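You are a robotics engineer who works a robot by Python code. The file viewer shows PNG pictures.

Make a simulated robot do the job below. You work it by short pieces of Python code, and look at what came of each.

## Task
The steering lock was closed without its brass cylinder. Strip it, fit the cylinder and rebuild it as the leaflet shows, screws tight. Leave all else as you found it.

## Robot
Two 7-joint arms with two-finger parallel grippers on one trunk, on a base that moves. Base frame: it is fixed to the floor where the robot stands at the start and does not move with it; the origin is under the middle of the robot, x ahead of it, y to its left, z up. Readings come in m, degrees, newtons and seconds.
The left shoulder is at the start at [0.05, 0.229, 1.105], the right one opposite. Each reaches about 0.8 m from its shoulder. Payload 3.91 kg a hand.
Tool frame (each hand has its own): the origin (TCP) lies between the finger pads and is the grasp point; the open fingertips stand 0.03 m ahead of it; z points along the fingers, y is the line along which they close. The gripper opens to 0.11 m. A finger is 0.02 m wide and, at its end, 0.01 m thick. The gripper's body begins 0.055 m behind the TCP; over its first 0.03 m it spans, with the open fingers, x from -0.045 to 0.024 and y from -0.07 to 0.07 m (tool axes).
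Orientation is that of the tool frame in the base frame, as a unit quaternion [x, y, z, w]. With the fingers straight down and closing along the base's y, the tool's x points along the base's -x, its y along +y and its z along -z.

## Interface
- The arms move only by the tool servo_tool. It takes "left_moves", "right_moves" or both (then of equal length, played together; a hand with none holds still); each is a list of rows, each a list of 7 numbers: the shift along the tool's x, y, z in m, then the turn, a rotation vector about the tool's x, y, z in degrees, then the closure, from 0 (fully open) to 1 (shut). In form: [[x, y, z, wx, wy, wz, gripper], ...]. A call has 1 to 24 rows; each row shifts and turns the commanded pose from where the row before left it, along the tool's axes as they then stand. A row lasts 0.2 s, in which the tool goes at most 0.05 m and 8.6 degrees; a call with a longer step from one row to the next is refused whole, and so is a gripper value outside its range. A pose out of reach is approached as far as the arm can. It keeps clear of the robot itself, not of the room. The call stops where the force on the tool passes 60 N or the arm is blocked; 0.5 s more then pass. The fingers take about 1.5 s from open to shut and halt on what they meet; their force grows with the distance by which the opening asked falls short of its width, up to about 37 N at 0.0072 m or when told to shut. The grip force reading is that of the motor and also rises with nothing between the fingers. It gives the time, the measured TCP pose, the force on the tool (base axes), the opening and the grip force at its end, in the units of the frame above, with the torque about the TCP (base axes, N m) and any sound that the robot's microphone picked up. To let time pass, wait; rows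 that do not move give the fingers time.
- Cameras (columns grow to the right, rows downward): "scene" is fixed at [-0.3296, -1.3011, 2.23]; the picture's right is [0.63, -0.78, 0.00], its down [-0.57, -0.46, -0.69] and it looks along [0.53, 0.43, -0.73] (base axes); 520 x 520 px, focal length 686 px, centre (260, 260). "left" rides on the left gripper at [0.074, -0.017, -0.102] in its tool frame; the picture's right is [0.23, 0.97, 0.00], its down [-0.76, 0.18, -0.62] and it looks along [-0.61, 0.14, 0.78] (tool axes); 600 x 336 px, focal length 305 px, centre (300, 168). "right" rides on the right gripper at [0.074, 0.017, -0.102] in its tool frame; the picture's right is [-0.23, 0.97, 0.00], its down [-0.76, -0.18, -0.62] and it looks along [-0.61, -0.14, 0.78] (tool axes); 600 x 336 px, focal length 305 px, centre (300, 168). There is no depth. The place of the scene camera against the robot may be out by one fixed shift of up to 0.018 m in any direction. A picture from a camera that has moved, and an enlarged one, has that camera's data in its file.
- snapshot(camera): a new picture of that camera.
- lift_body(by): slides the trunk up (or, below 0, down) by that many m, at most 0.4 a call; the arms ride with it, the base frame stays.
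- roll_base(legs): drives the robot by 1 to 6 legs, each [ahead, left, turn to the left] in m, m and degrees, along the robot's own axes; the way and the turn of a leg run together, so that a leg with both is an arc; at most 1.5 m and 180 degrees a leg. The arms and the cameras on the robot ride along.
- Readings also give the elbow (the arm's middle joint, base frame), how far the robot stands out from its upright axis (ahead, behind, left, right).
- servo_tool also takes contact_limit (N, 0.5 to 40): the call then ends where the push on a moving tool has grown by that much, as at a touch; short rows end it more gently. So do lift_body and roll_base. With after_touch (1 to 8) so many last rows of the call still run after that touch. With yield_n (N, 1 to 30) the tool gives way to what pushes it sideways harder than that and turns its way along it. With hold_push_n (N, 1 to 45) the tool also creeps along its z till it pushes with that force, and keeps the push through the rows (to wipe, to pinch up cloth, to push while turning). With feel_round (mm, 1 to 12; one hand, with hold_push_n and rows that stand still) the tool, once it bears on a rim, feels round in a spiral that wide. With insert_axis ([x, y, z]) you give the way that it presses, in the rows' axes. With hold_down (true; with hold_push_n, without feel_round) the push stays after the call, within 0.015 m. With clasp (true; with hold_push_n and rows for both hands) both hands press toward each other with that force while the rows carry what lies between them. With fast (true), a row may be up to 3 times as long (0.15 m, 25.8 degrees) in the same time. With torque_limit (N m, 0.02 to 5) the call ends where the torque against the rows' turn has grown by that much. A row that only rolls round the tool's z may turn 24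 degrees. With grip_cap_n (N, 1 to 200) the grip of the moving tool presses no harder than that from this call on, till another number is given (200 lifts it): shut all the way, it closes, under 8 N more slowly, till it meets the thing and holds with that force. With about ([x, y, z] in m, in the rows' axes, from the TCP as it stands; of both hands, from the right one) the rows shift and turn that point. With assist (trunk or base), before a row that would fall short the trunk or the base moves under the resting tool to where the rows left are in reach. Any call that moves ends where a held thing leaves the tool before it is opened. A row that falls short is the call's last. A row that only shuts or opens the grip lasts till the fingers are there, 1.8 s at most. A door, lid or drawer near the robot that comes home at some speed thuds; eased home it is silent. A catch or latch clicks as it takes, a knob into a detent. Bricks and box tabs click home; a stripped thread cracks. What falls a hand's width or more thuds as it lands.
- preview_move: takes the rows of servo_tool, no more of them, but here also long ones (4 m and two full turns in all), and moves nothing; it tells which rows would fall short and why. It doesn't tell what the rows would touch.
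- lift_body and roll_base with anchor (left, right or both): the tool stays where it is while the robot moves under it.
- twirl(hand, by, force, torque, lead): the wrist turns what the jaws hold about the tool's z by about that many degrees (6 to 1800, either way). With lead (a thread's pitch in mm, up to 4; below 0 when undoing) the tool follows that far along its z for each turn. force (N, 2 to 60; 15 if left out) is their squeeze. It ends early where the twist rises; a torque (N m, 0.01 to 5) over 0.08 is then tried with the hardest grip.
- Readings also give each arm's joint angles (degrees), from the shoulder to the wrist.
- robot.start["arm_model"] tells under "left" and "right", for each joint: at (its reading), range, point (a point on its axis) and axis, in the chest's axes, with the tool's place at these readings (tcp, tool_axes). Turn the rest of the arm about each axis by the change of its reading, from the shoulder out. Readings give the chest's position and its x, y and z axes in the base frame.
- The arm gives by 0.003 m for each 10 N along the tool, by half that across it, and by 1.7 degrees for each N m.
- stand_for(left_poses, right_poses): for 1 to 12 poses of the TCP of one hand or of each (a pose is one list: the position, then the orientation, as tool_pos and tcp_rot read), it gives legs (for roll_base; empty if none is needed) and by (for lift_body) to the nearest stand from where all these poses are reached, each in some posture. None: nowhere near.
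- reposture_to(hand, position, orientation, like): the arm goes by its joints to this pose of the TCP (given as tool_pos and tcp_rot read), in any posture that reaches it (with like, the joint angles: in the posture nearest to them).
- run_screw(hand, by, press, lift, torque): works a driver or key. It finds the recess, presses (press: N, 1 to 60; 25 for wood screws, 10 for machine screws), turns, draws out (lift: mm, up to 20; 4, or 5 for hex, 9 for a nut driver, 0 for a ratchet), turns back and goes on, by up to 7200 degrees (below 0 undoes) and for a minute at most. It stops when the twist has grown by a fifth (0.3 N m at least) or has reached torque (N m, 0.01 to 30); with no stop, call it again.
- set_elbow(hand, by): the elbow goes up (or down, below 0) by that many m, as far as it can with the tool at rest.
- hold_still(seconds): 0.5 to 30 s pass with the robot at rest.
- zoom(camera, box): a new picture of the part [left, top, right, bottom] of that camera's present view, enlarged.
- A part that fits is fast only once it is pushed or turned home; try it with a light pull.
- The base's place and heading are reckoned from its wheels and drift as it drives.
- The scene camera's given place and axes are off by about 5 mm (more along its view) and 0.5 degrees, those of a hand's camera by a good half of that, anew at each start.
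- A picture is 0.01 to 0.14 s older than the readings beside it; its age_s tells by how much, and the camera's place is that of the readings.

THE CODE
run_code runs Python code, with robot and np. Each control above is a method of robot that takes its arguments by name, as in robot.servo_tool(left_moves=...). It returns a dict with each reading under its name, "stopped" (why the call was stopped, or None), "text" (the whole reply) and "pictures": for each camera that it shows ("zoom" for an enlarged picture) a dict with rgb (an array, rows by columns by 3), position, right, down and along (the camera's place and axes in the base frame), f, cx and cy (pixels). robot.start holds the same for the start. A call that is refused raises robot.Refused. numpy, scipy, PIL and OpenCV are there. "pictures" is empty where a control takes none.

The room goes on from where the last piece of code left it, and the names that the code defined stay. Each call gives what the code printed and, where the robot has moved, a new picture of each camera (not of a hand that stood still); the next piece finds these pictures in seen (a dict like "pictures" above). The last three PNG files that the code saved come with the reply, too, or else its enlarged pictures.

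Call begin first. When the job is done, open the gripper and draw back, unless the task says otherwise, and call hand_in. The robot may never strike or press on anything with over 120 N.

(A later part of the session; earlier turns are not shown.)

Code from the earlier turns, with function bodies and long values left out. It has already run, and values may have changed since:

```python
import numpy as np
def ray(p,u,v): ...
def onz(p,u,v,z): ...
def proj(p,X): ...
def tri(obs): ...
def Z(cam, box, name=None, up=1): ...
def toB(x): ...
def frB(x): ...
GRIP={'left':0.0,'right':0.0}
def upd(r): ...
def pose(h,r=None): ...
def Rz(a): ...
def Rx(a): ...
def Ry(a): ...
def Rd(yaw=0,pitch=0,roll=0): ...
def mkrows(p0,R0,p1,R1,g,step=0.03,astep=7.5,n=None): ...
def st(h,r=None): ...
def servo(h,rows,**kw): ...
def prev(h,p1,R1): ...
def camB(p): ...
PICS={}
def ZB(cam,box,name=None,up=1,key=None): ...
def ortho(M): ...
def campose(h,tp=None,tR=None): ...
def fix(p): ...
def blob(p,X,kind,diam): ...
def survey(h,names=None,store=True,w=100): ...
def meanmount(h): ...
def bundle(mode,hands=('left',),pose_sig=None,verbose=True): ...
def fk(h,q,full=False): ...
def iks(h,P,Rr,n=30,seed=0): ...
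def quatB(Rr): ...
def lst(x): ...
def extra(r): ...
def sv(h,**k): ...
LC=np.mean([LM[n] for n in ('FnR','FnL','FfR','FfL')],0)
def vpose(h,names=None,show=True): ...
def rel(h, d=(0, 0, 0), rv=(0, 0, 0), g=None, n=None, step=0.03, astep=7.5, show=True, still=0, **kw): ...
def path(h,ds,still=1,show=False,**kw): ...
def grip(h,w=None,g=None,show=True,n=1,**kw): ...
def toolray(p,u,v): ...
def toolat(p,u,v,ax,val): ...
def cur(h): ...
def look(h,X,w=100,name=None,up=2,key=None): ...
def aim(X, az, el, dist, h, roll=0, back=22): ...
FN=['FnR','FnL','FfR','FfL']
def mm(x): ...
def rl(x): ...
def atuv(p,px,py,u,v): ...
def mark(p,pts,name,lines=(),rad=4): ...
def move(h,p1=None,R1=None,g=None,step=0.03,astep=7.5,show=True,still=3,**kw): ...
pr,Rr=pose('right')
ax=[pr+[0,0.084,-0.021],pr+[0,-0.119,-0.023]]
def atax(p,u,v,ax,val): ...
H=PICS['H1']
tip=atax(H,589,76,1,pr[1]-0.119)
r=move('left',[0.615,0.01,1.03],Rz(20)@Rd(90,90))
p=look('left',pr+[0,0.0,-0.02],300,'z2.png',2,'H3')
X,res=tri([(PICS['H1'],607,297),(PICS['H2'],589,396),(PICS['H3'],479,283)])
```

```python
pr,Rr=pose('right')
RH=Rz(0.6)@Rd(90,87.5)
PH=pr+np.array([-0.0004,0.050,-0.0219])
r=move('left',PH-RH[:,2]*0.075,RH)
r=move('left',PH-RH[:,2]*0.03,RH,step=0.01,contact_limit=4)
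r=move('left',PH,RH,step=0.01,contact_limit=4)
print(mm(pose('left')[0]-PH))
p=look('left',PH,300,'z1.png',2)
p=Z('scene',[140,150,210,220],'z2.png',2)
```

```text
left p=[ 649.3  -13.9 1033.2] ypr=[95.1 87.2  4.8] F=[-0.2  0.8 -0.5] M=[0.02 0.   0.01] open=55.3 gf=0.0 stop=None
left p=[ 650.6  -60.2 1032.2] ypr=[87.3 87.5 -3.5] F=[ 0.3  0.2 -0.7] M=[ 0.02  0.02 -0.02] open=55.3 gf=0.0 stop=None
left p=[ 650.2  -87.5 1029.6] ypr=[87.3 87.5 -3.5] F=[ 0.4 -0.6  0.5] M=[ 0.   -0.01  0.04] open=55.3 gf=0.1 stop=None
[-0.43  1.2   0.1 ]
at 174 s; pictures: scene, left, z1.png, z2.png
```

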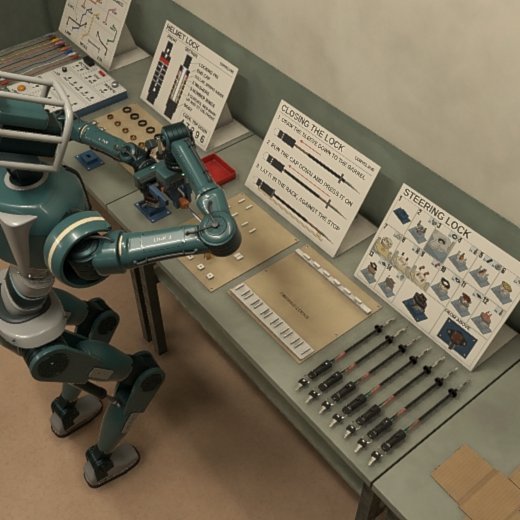

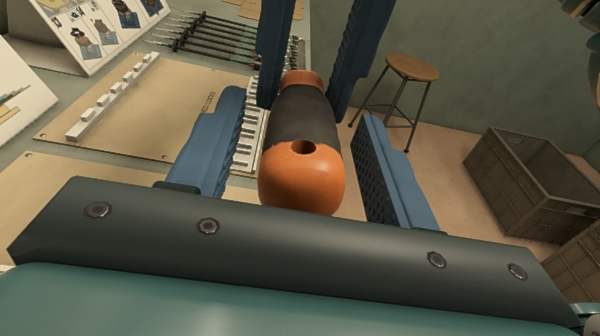

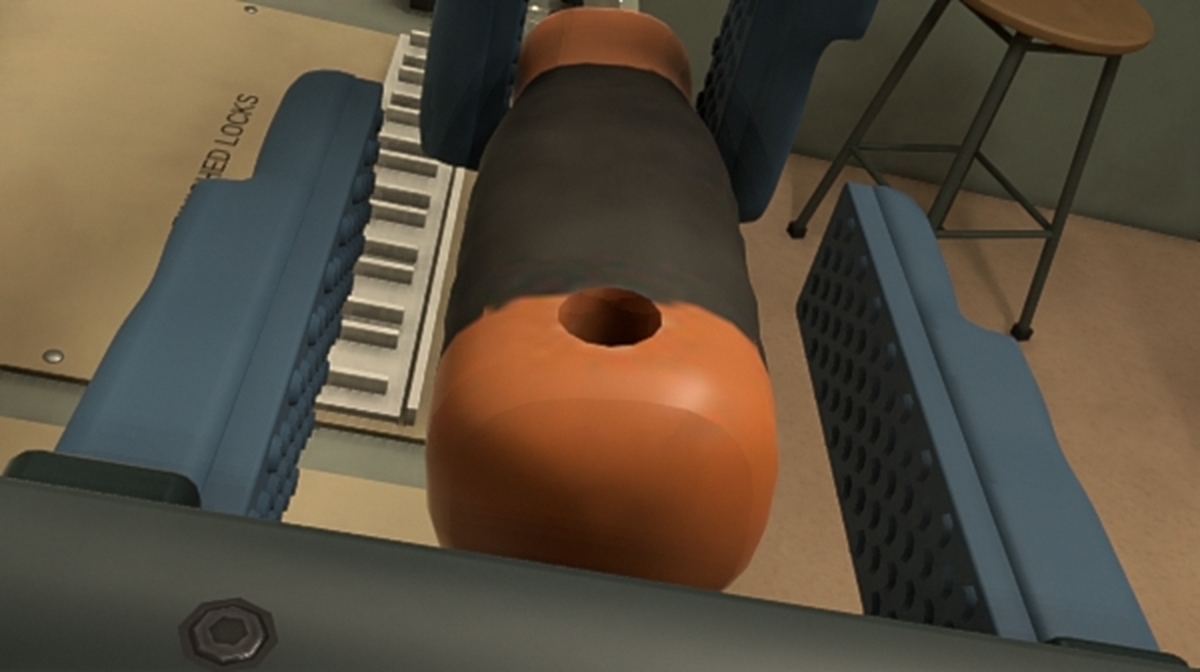

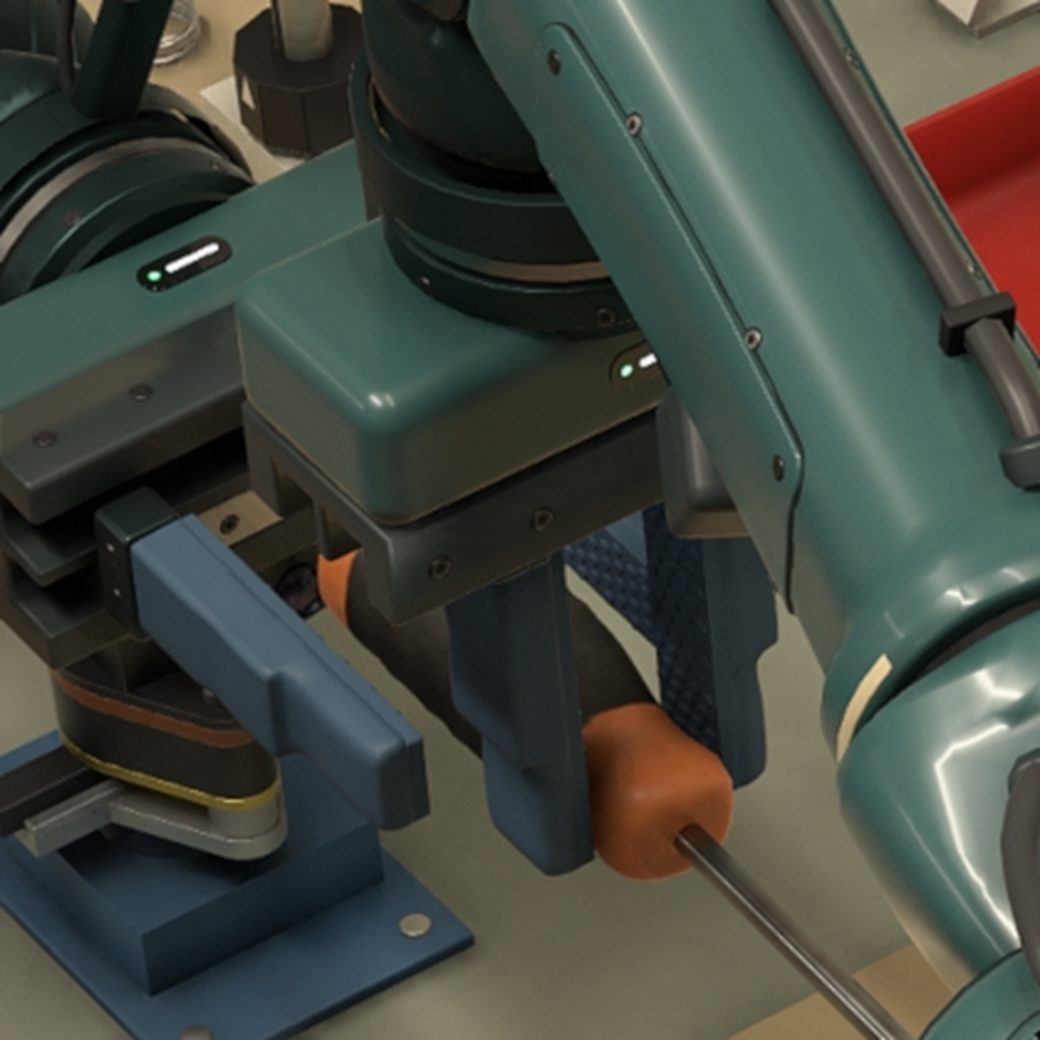

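```python
grip('left',0,grip_cap_n=200); print(st('right'))
HO=(pose('left'),pose('right'))
grip('right',0.05); print(st('left'))
r=rel('right',(0,0,0.04),step=0.015,still=2)
r=rel('right',(0,-0.16,0.02),still=3)
pl,Rl=pose('left')
p=look('left',pl+Rl[:,2]*0.12,200,'z1.png',2,'K1')
```

```text
left p=[ 650.3  -87.4 1029.6] ypr=[86.8 87.6 -3.9] F=[-0.5 -0.1  0.4] M=[0.01 0.01 0.03] open=32.9 gf=36.6 stop=None
right p=[ 650.6 -138.7 1051.3] ypr=[90.  -0.2  0.4] F=[-0.2  0.3 -1.4] M=[ 0.04 -0.    0.01] open=26.3 gf=36.7 stop=None
right p=[ 650.7 -138.7 1051.3] ypr=[90.  -0.   0.4] F=[-0.5 -0.2 -0.7] M=[ 0.01 -0.01 -0.04] open=50.2 gf=0.0 stop=None
left p=[ 650.1  -87.4 1029.3] ypr=[87.6 87.4 -3. ] F=[-0.   0.5 -0.3] M=[ 0.06  0.   -0.01] open=32.9 gf=36.7 stop=None
right p=[ 651.3 -138.9 1091.8] ypr=[90.  -0.   0.4] F=[-0.2 -0.   0.3] M=[ 0.02 -0.03  0.01] open=50.2 gf=0.1 stop=None
right p=[ 650.9 -299.6 1111.2] ypr=[90.  -0.   0.4] F=[-0.1  0.3  0. ] M=[-0.01 -0.   -0.01] open=50.2 gf=0.0 stop=None
at 179 s; pictures: scene, right, left, z1.png
```

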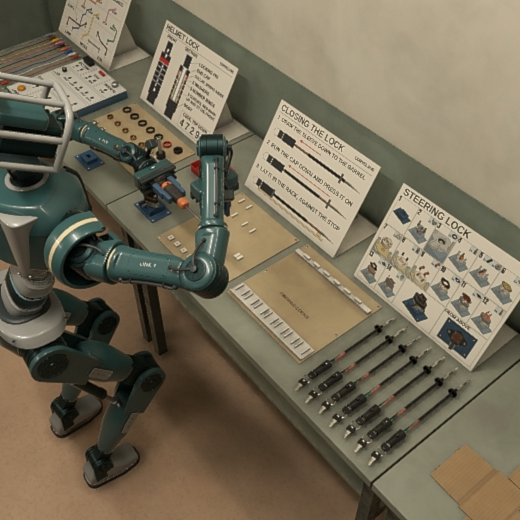

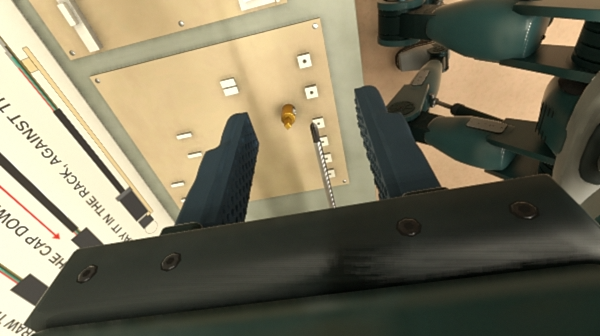

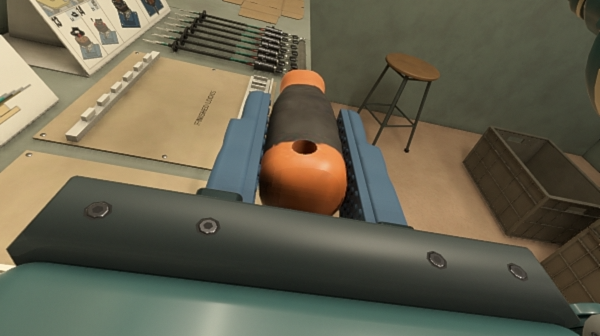

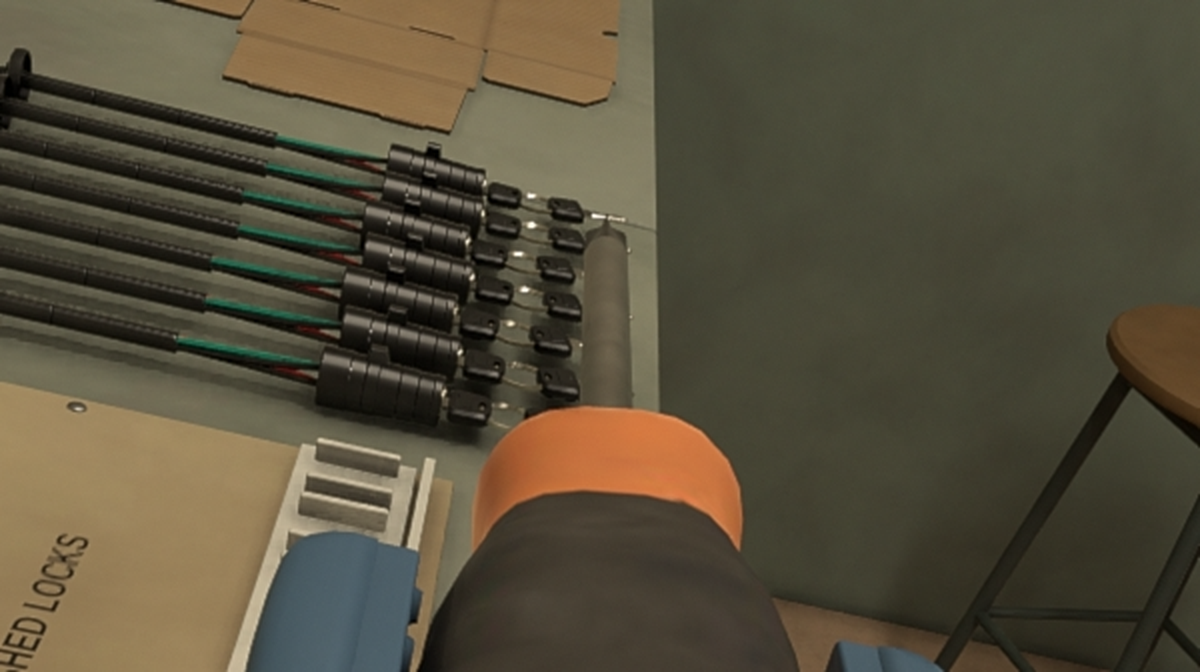

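```python
tipg=pl+Rl[:,2]*0.17
p=look('right',tipg,120,'z1.png',2,'K2')
p=look('left',tipg,100,'z2.png',2,'K3')
```

```text
at 179 s; pictures: z1.png, z2.png
```

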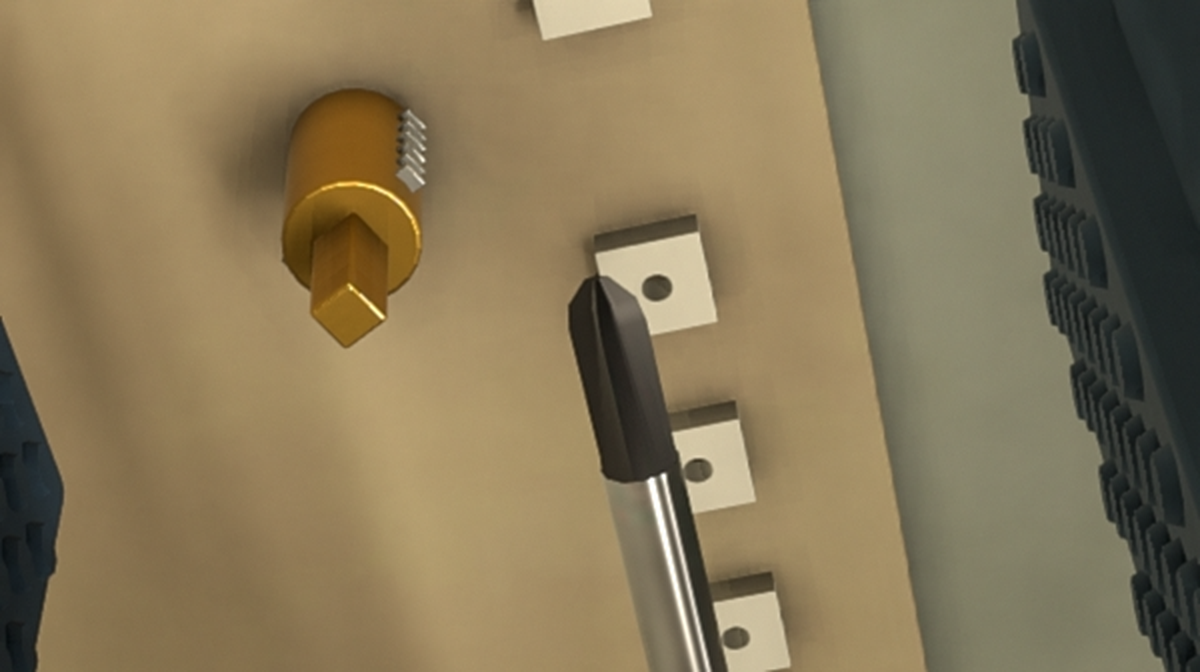

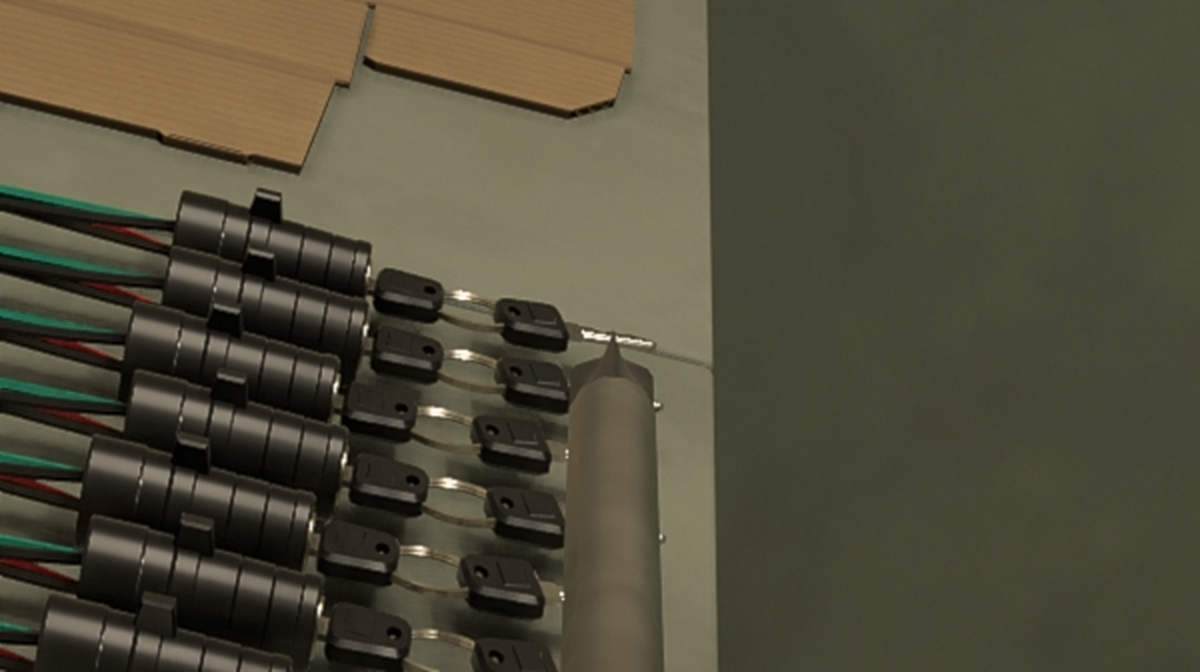

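```python
X,res=tri([(PICS['K2'],598,277),(PICS['K3'],612,356)]);print(res*1000,mm(Rl.T@(X-pl)))
X2,res=tri([(PICS['K2'],636,481),(PICS['K3'],612,378)]);print(res*1000,mm(Rl.T@(X2-pl)))
TIP=Rl.T@(X-pl)
r=move('right',[0.66,-0.33,1.0],Rd(90,0))
r=upd(robot.lift_body(by=0.09));print(st('left'),st('right'),r['chest position'])
for yaw in (0,45,90):
    for q in iks('left',np.array([0.688,0.086,1.05]),Rd(yaw),8): print(yaw,q.round(0),fk('left',q,True)[2][3])
```

```text
[0.5 0.5] [ -2.2    1.09 173.54]
[0.4 0.4] [  0.72   0.38 157.65]
right p=[ 659.5 -328.9 1000.5] ypr=[89.8 -0.3 -0.1] F=[-0.5 -0.1  0.1] M=[-0.04 -0.07 -0.01] open=50.2 gf=0.1 stop=None
left p=[ 650.1  -87.8 1119.1] ypr=[89.8 87.5 -0.8] F=[-0.6  0.5 -1.5] M=[ 0.04 -0.01  0.01] open=32.9 gf=37.4 stop=None right p=[ 660.1 -329.  1088.3] ypr=[89.8 -0.3 -0.1] F=[0.2 0.  0.6] M=[-0.02 -0.01  0.01] open=50.2 gf=0.0 stop=None [0.2753, -0.0684, 1.1939]
0 [ 106.   32. -100.  110.  -78.   84. -104.] [0.5946 0.3705 1.2668]
45 [103.  32. -96. 110. -80.  87. -59.] [0.5972 0.3724 1.2519]
45 [103.  32. -96. 110. 100. -87. 121.] [0.5972 0.3724 1.2519]
90 [ 94.  33. -86. 110. -85.  95. -13.] [0.6023 0.3731 1.2144]
90 [ 108.   32. -102.  110.  -76.   82.  -15.] [0.593  0.3691 1.2748]
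90 [ 90.  32. -81. 110.  93. -98. 167.] [0.6041 0.3713 1.1954]
at 182 s; pictures: scene, right, left
```

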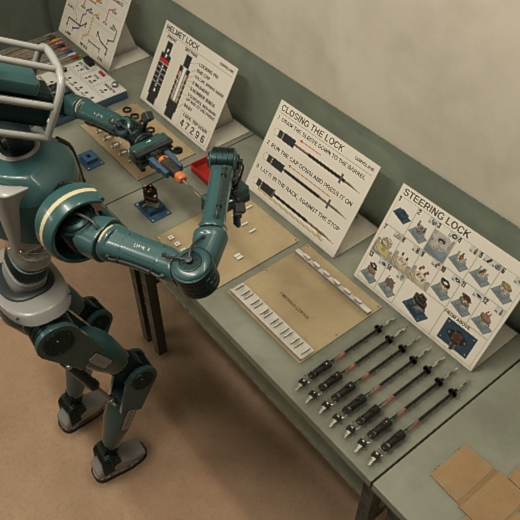

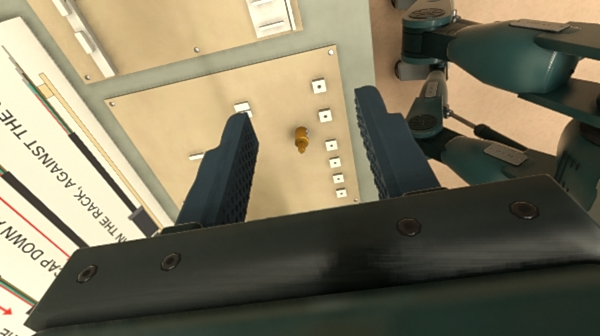

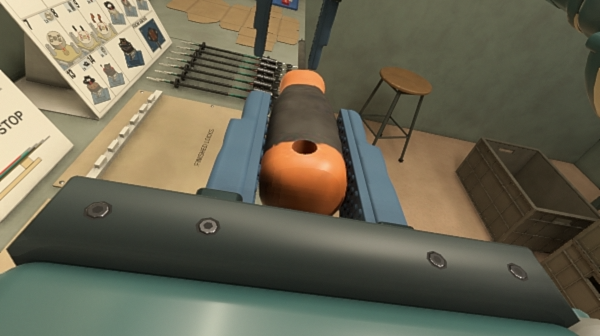

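```python
SR=np.array([LC[0]+0.0001,LC[1]-0.029,0.8755]);SL=np.array([LC[0],LC[1]+0.029,0.8755])
RS=Rd(90,0)
r=move('left',SR-RS@TIP+[0,0,0.07],RS);print(r['left_joint angles'])
r=move('left',SR-RS@TIP+[0,0,0.012],RS,step=0.02);print(r['left_joint angles'])
vpose('left',FN)
P,Rr=aim(SR+[0,0,-0.015],50,28,0.27,'right',back=20);print(P)
grip('right',0.11,show=False)
r=move('right',P+[0,-0.08,0.04],Rr)
r=move('right',P,Rr);print(r['right_joint angles'])
vpose('right',FN)
p=look('right',SR+[0,0,0.005],100,'z1.png',2,'A1')
vpose('left',FN)
p=look('left',SR,100,'z2.png',2,'A2')
```

```text
left p=[ 689.8   84.9 1118.3] ypr=[90.1  0.4 -0.1] F=[-0.3 -0.4 -1. ] M=[-0.04 -0.01  0.01] open=32.9 gf=37.0 stop=None
[123.9, 29.4, -109.5, 106.1, -62.1, 80.9, -20.8]
left p=[ 689.4   84.2 1061.8] ypr=[89.6 -0.4 -0. ] F=[ 0.2  0.1 -0.5] M=[-0.02 -0.06 -0.03] open=32.9 gf=36.9 stop=None
[119.4, 28.4, -114.0, 109.1, -68.0, 74.5, -18.5]
  vis left p=[ 688.85   84.4  1061.52] ypr=[89.65 -0.41  0.09] n=['FfL'] res=0.00 corr=[-0.8 -0.1 -0.1]
[ 0.6255 -0.0115  0.9587]
  > right hand out of reach, approached as far as the arm can: row 9 (row 9: joint 4 at its end (1 is at the shoulder); short by 0.019 m and 4.0 degrees)
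right p=[ 629.6 -109.8 1007. ] ypr=[ 54.  -38.8  -1.6] F=[-0.4 -0.7 -0.3] M=[ 0.01 -0.01  0.  ] open=110.0 gf=0.1 stop=None
right p=[625.2 -10.9 957.6] ypr=[ 50.  -42.1   0.3] F=[ 0.2 -0.2  0.1] M=[ 0.    0.   -0.01] open=110.0 gf=0.0 stop=None
[72.2, 37.1, -97.1, 136.4, 32.0, -63.4, 60.0]
  vis right p=[624.05 -11.69 957.1 ] ypr=[ 49.93 -42.01   0.31] n=['FnL', 'FfR'] res=0.01 corr=[-0.6 -0.3 -0. ]
  vis left p=[ 688.9    84.42 1061.68] ypr=[89.65 -0.39  0.09] n=['FfL'] res=0.00 corr=[-0.8 -0.2 -0.1]
at 192 s; pictures: scene, right, left, z1.png, z2.png
```

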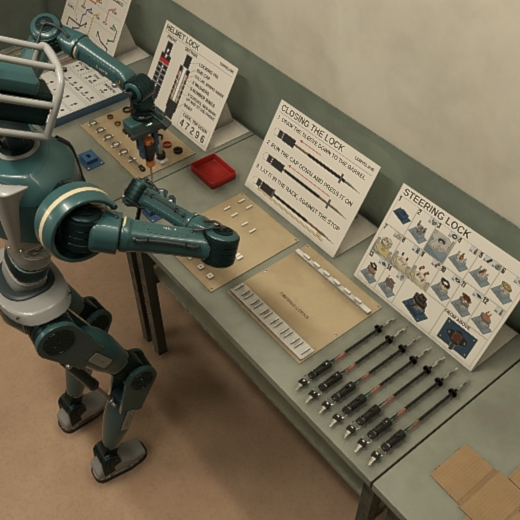

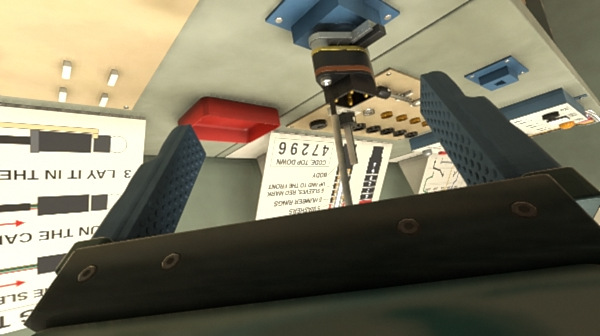

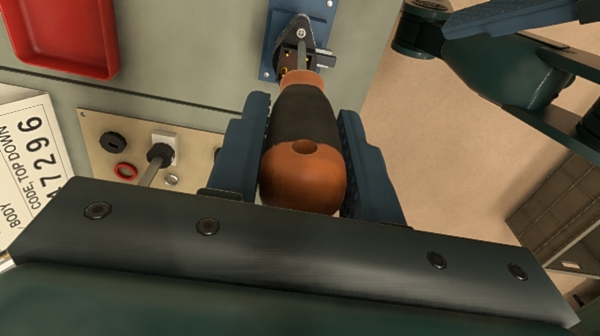

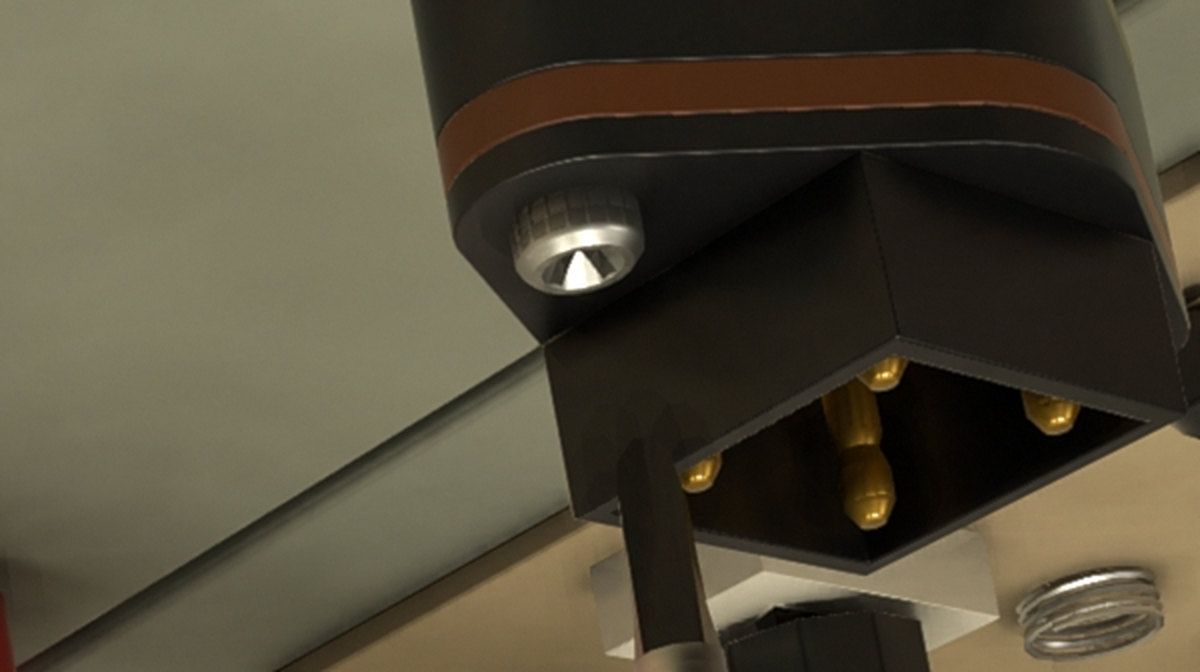

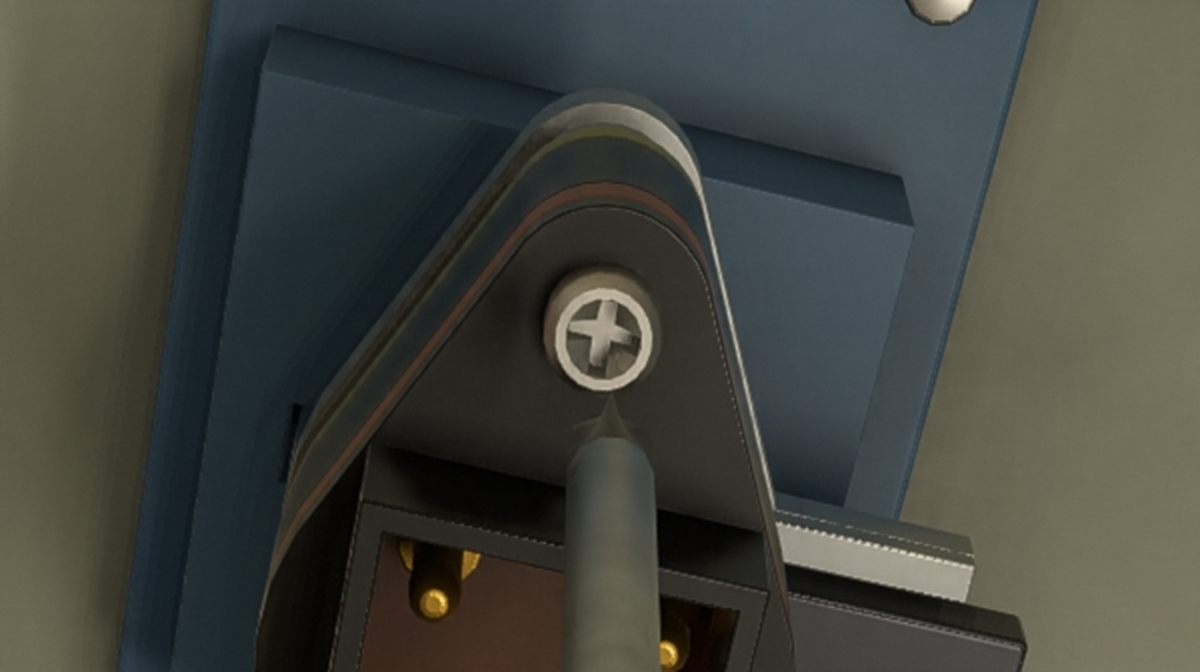

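```python
X,res=tri([(PICS['A1'],644,440),(PICS['A2'],609,415)]);print(res*1000,mm(X-SR))
Xs,res=tri([(PICS['A1'],580,268),(PICS['A2'],604,339)]);print(res*1000,mm(Xs-SR))
pl,Rl=cur('left');TIP=Rl.T@(X-pl);print(mm(TIP))
r=move('left',SR-RS@TIP+[0,0,0.005],RS,step=0.004)
vpose('left',FN);pl,Rl=cur('left');print('tip',mm(pl+Rl@TIP-SR))
vpose('right',FN)
p=look('right',SR+[0,0,0.005],100,'z1.png',2,'A1')
p=look('left',SR,100,'z2.png',2,'A2')
```

```text
[0.2 0.2] [-0.77  1.73 12.76]
[0.1 0.1] [ 0.12 -0.14 -0.09]
[ -2.35   1.49 173.44]
left p=[ 689.    83.4 1054. ] ypr=[90.1  0.   0.3] F=[ 0.4 -0.1 -0.8] M=[-0.06 -0.02  0.01] open=32.9 gf=36.7 stop=None
  vis left p=[ 689.52   83.7  1053.89] ypr=[90.21  0.03  0.34] n=['FfL'] res=0.00 corr=[0.2 0.1 0.1]
tip [-0.94 -0.27  4.97]
  vis right p=[624.13 -11.78 957.37] ypr=[ 49.96 -42.02   0.29] n=['FnL', 'FfR'] res=0.01 corr=[-0.5 -0.1 -0. ]
at 193 s; pictures: scene, left, z1.png, z2.png
```

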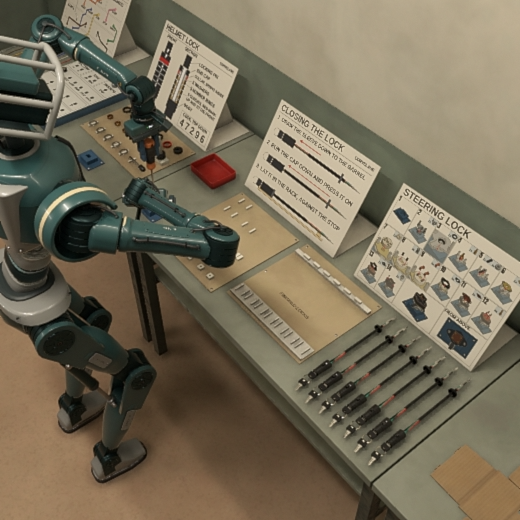

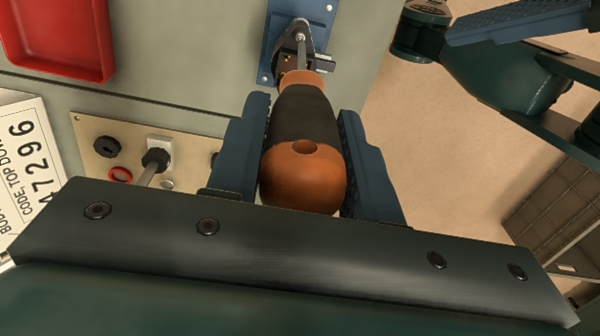

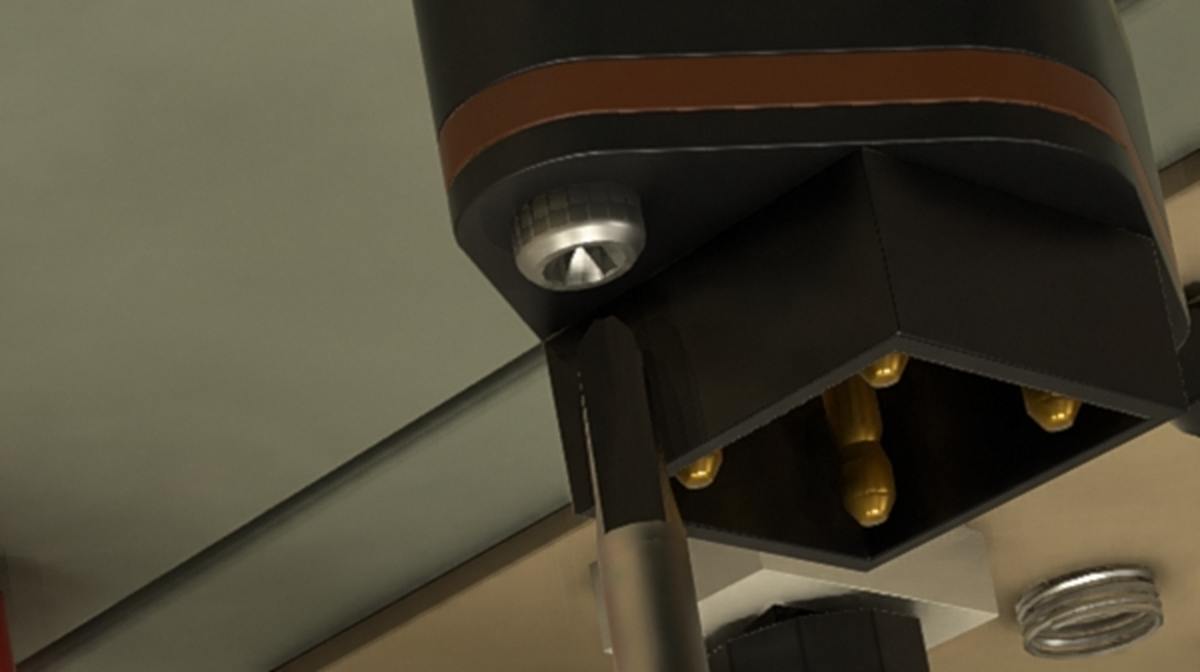

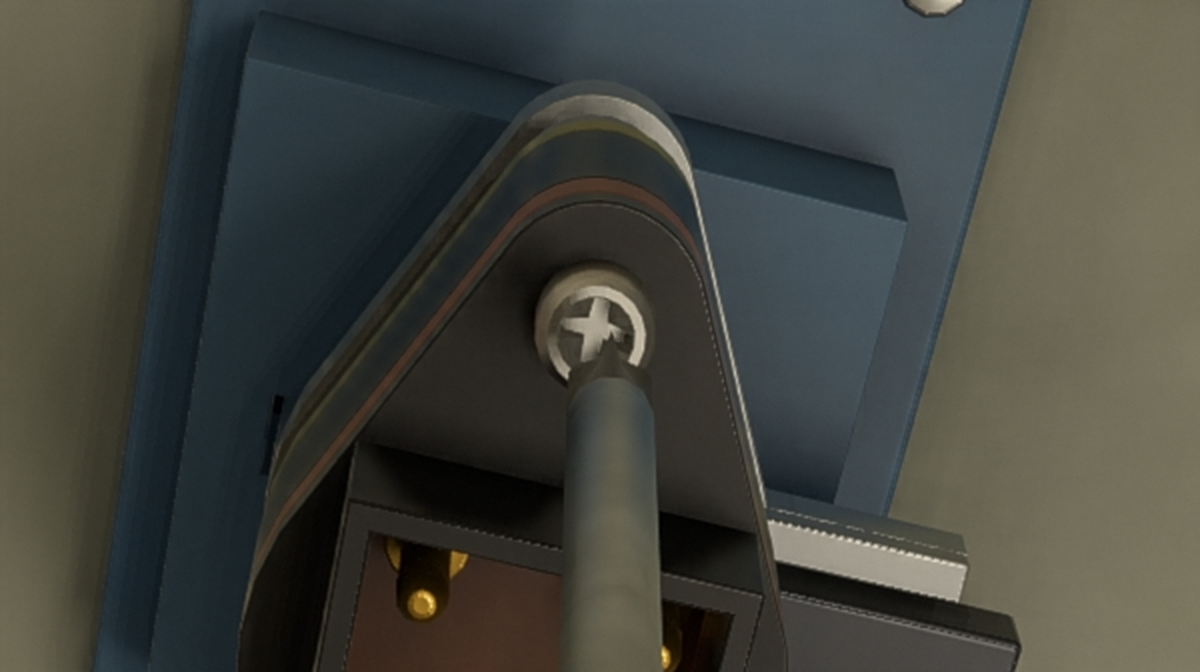

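```python
r=upd(robot.run_screw(hand='left',by=-720,press=12))
print(extra(r));print(st('left'),r['time_s'],r['left_joint angles'])
vpose('right',FN)
p=look('right',SR+[0,0,0.0],100,'z1.png',2,'A1')
pl,Rl=pose('left');print('tip',mm(pl+Rl@TIP-SR))
p=look('left',SR,100,'z2.png',2,'A2')
```

```text
Traceback (most recent call last):
  File "code44", line 1, in <module>
    r=upd(robot.run_screw(hand='left',by=-720,press=12))
          ~~~~~~~~~~~~~~~^^^^^^^^^^^^^^^^^^^^^^^^^^^^^^
Refused: null is not a number from 0 to 20
at 193 s; pictures: none, as the robot has not moved
```

```python
r=upd(robot.run_screw(hand='left',by=-720,press=12,lift=4,torque=2.0))
print(extra(r));print(st('left'),r['time_s'],r['left_joint angles'])
vpose('right',FN)
p=look('right',SR+[0,0,0.0],100,'z1.png',2,'A1')
pl,Rl=pose('left');print('tip',mm(pl+Rl@TIP-SR))
p=look('left',SR,100,'z2.png',2,'A2')
```

```text
turned: -453.0
left p=[ 684.5   84.  1050.4] ypr=[-118.8    0.8    0.5] F=[ 0.4  0.6 -0.2] M=[-0.01  0.01 -0.03] open=32.8 gf=37.2 stop=None 250.2 [83.3, 31.2, -75.1, 111.0, -92.2, 103.0, 139.6]
  vis right p=[624.06 -11.73 957.59] ypr=[ 49.97 -42.05   0.27] n=['FnL', 'FfR'] res=0.01 corr=[-0.3 -0.1  0.2]
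tip [-0.8  -3.66  1.47]
at 250 s; pictures: scene, left, z1.png, z2.png
```

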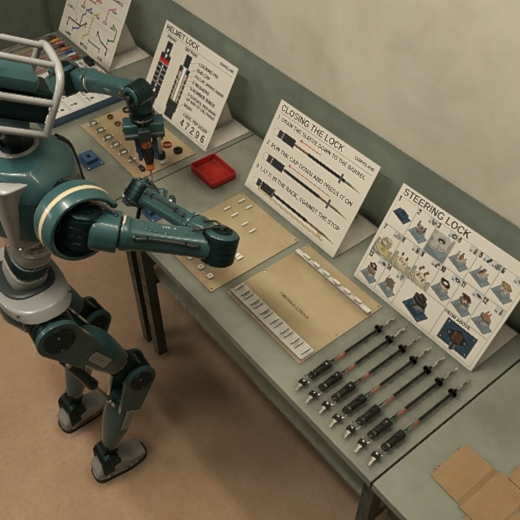

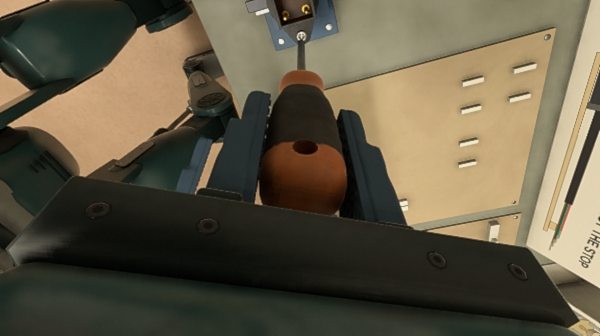

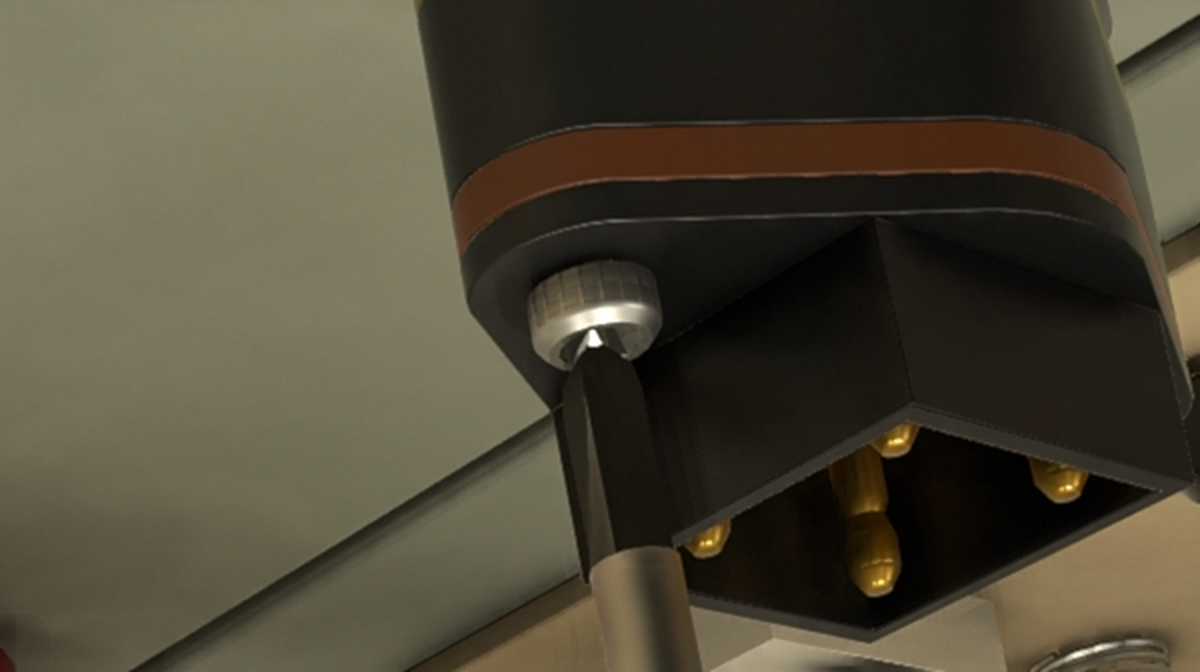

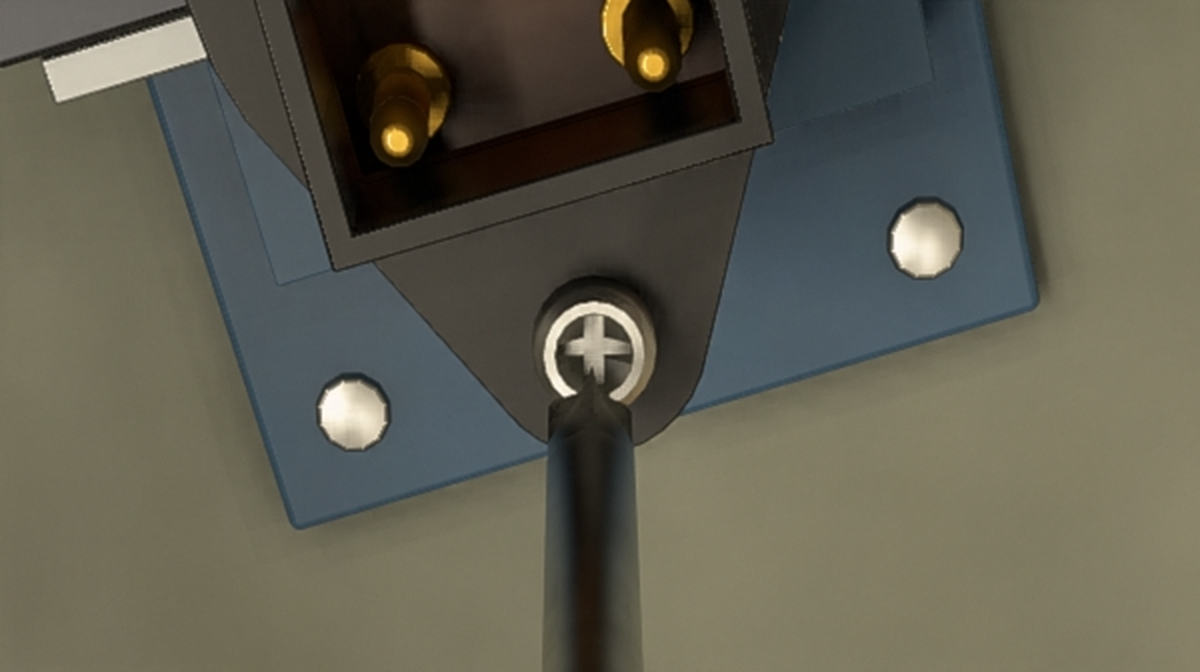

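```python
vpose('left',FN);p=look('left',SR,100,None,2,'A2b')
A2=dict(PICS['A2']);A2['tp'],A2['tR']=cur('left');A2=fix(A2)
Xs,res=tri([(PICS['A1'],597,345),(A2,592,353)]);print('screw',res*1000,mm(Xs-SR))
X,res=tri([(PICS['A1'],596,347),(A2,592,388)]);print('tip',res*1000,mm(X-SR))
pl,Rl=cur('left');print(mm(Rl.T@(X-pl)),mm(TIP))
r=rel('left',(0,0,0.03),step=0.015)
def turn(h,deg,show=True):
    n=int(np.ceil(abs(deg)/20));r=servo(h,[[0,0,0,0,0,deg/n,GRIP[h]]]*n+[[0,0,0,0,0,0,GRIP[h]]]*2)
    if show: print(st(h),r[h+'_joint angles'])
turn('left',151)
r=move('left',SL-RS@TIP+[0,0,0.03],RS)
r=move('left',SL-RS@TIP+[0,0,0.014],RS,step=0.01)
vpose('left',FN);vpose('right',FN)
p=look('right',SL+[0,0,0.012],100,'z1.png',2,'A1')
p=look('left',SL,100,'z2.png',2,'A2')
```

```text
vis left p=[ 684.59   85.12 1050.61] ypr=[-118.75    0.81    0.5 ] n=['FfR'] res=0.00 corr=[-0.3  0.1 -0. ]
screw [0.2 0.2] [-0.24  0.08  0.9 ]
tip [0.2 0.2] [-1.14 -1.73  1.98]
[ -1.95   0.75 173.14] [ -2.35   1.49 173.44]
left p=[ 686.    83.8 1082. ] ypr=[-118.8    0.8    0.5] F=[ 0.3 -0.1 -0.9] M=[ 0.01  0.   -0.02] open=32.8 gf=36.4 stop=None
left p=[ 683.8   86.  1081.4] ypr=[90.4 -0.3 -0.5] F=[-0.2 -0.7 -0.4] M=[ 0.01  0.02 -0.03] open=32.8 gf=37.4 stop=None [90.0, 32.0, -78.6, 110.3, -86.6, 100.8, -11.4]
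left p=[ 691.1  142.  1078.5] ypr=[90.  0.  0.] F=[ 0.4 -0.1 -1.4] M=[-0.01  0.01  0.  ] open=32.8 gf=36.8 stop=None
left p=[ 688.3  142.1 1062.4] ypr=[90.  0.  0.] F=[ 1.2 -0.3  0. ] M=[ 0.   -0.01 -0.03] open=32.8 gf=37.2 stop=None
  vis left p=[ 689.5   142.11 1062.95] ypr=[90.   -0.02 -0.01] n=['FnL', 'FfL'] res=0.03 corr=[0.3 0.4 1. ]
  vis right p=[623.95 -11.8  957.42] ypr=[ 49.98 -42.04   0.28] n=['FnL', 'FfR'] res=0.01 corr=[-0.4 -0.2  0.3]
at 255 s; pictures: scene, left, z1.png, z2.png
```

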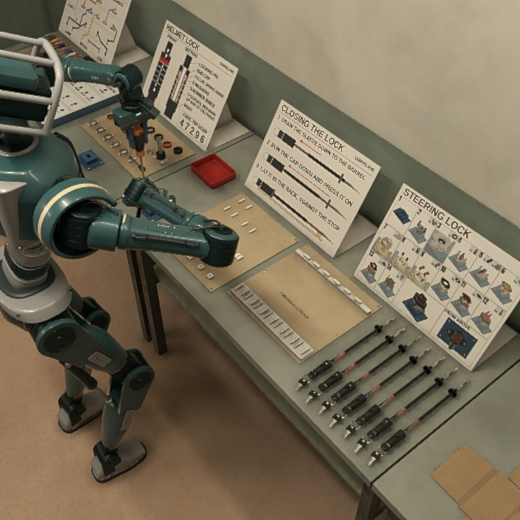

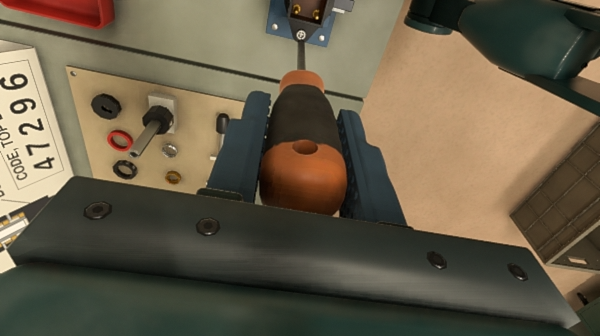

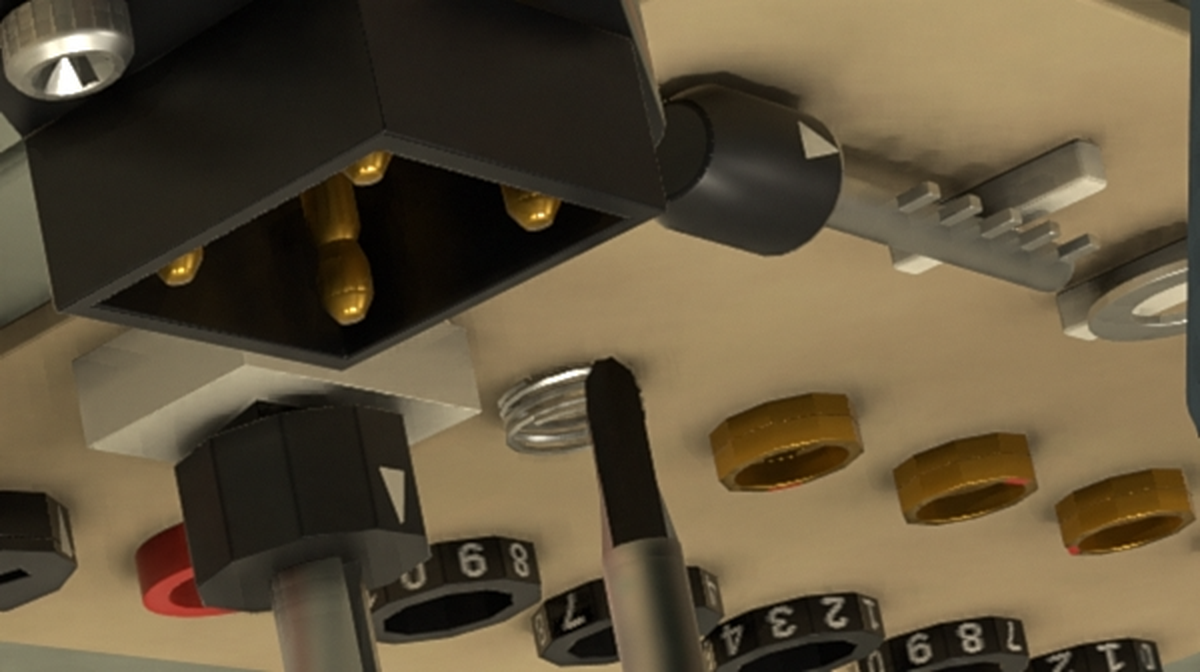

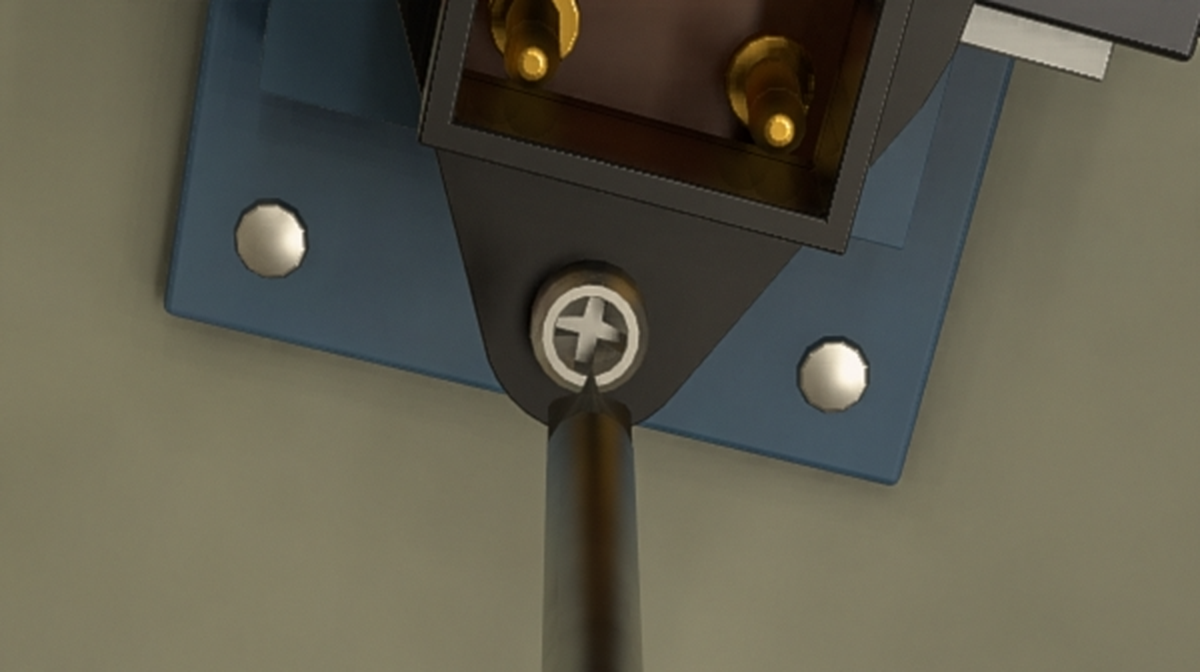

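```python
X,res=tri([(PICS['A1'],610,359),(PICS['A2'],591,390)]);print('tip',res*1000,mm(X-SL))
pl,Rl=cur('left');TIP=Rl.T@(X-pl);print(mm(TIP))
def settip(S,hgt=0.005,tol=0.0007):
    for i in range(4):
        pl,Rl=cur('left');e=S+[0,0,hgt]-(pl+Rl@TIP)
        if i and np.linalg.norm(e[:2])<tol and abs(e[2])<0.0015: break
        if abs(e[2])<0.003: path('left',[(e[0],e[1],0.005),(0,0,e[2]-0.005)],still=3)
        else: rel('left',e,step=0.005,still=3,show=False)
        vpose('left',FN,show=False);pl,Rl=cur('left');print('  tip',mm(pl+Rl@TIP-S))
settip(SL)
r=upd(robot.run_screw(hand='left',by=-450,press=12,lift=4,torque=2.0))
print(extra(r));print(st('left'),r['time_s'],r['left_joint angles'])
r=rel('left',(0,0,0.02),step=0.01,still=2)
vpose('left',FN)
p=look('left',SL,100,'z2.png',2,'A2')
```

```text
tip [0.3 0.3] [ 0.52  0.47 13.68]
[ -2.51   1.17 173.77]
  tip [ 0.43 -0.16  5.76]
turned: -201.0 | stopped: the bit has found no recess
left p=[ 688.3  146.6 1049.2] ypr=[ 5.3  0.8 -0.5] F=[-0.3 -0.3  0.9] M=[-0.03  0.04  0.01] open=32.7 gf=36.7 stop=the bit has found no recess 319.1 [81.9, 42.7, -74.0, 113.8, -90.4, 101.7, -104.7]
left p=[ 687.1  146.6 1069.5] ypr=[ 5.2  0.8 -0.4] F=[ 0.4 -0.4 -1.1] M=[ 0.01 -0.02  0.  ] open=32.7 gf=36.7 stop=None
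  vis left p=[ 686.87  146.54 1070.04] ypr=[ 5.25  0.87 -0.39] n=[] res=0.00 corr=[0. 0. 0.]
at 320 s; pictures: scene, left, z2.png
```

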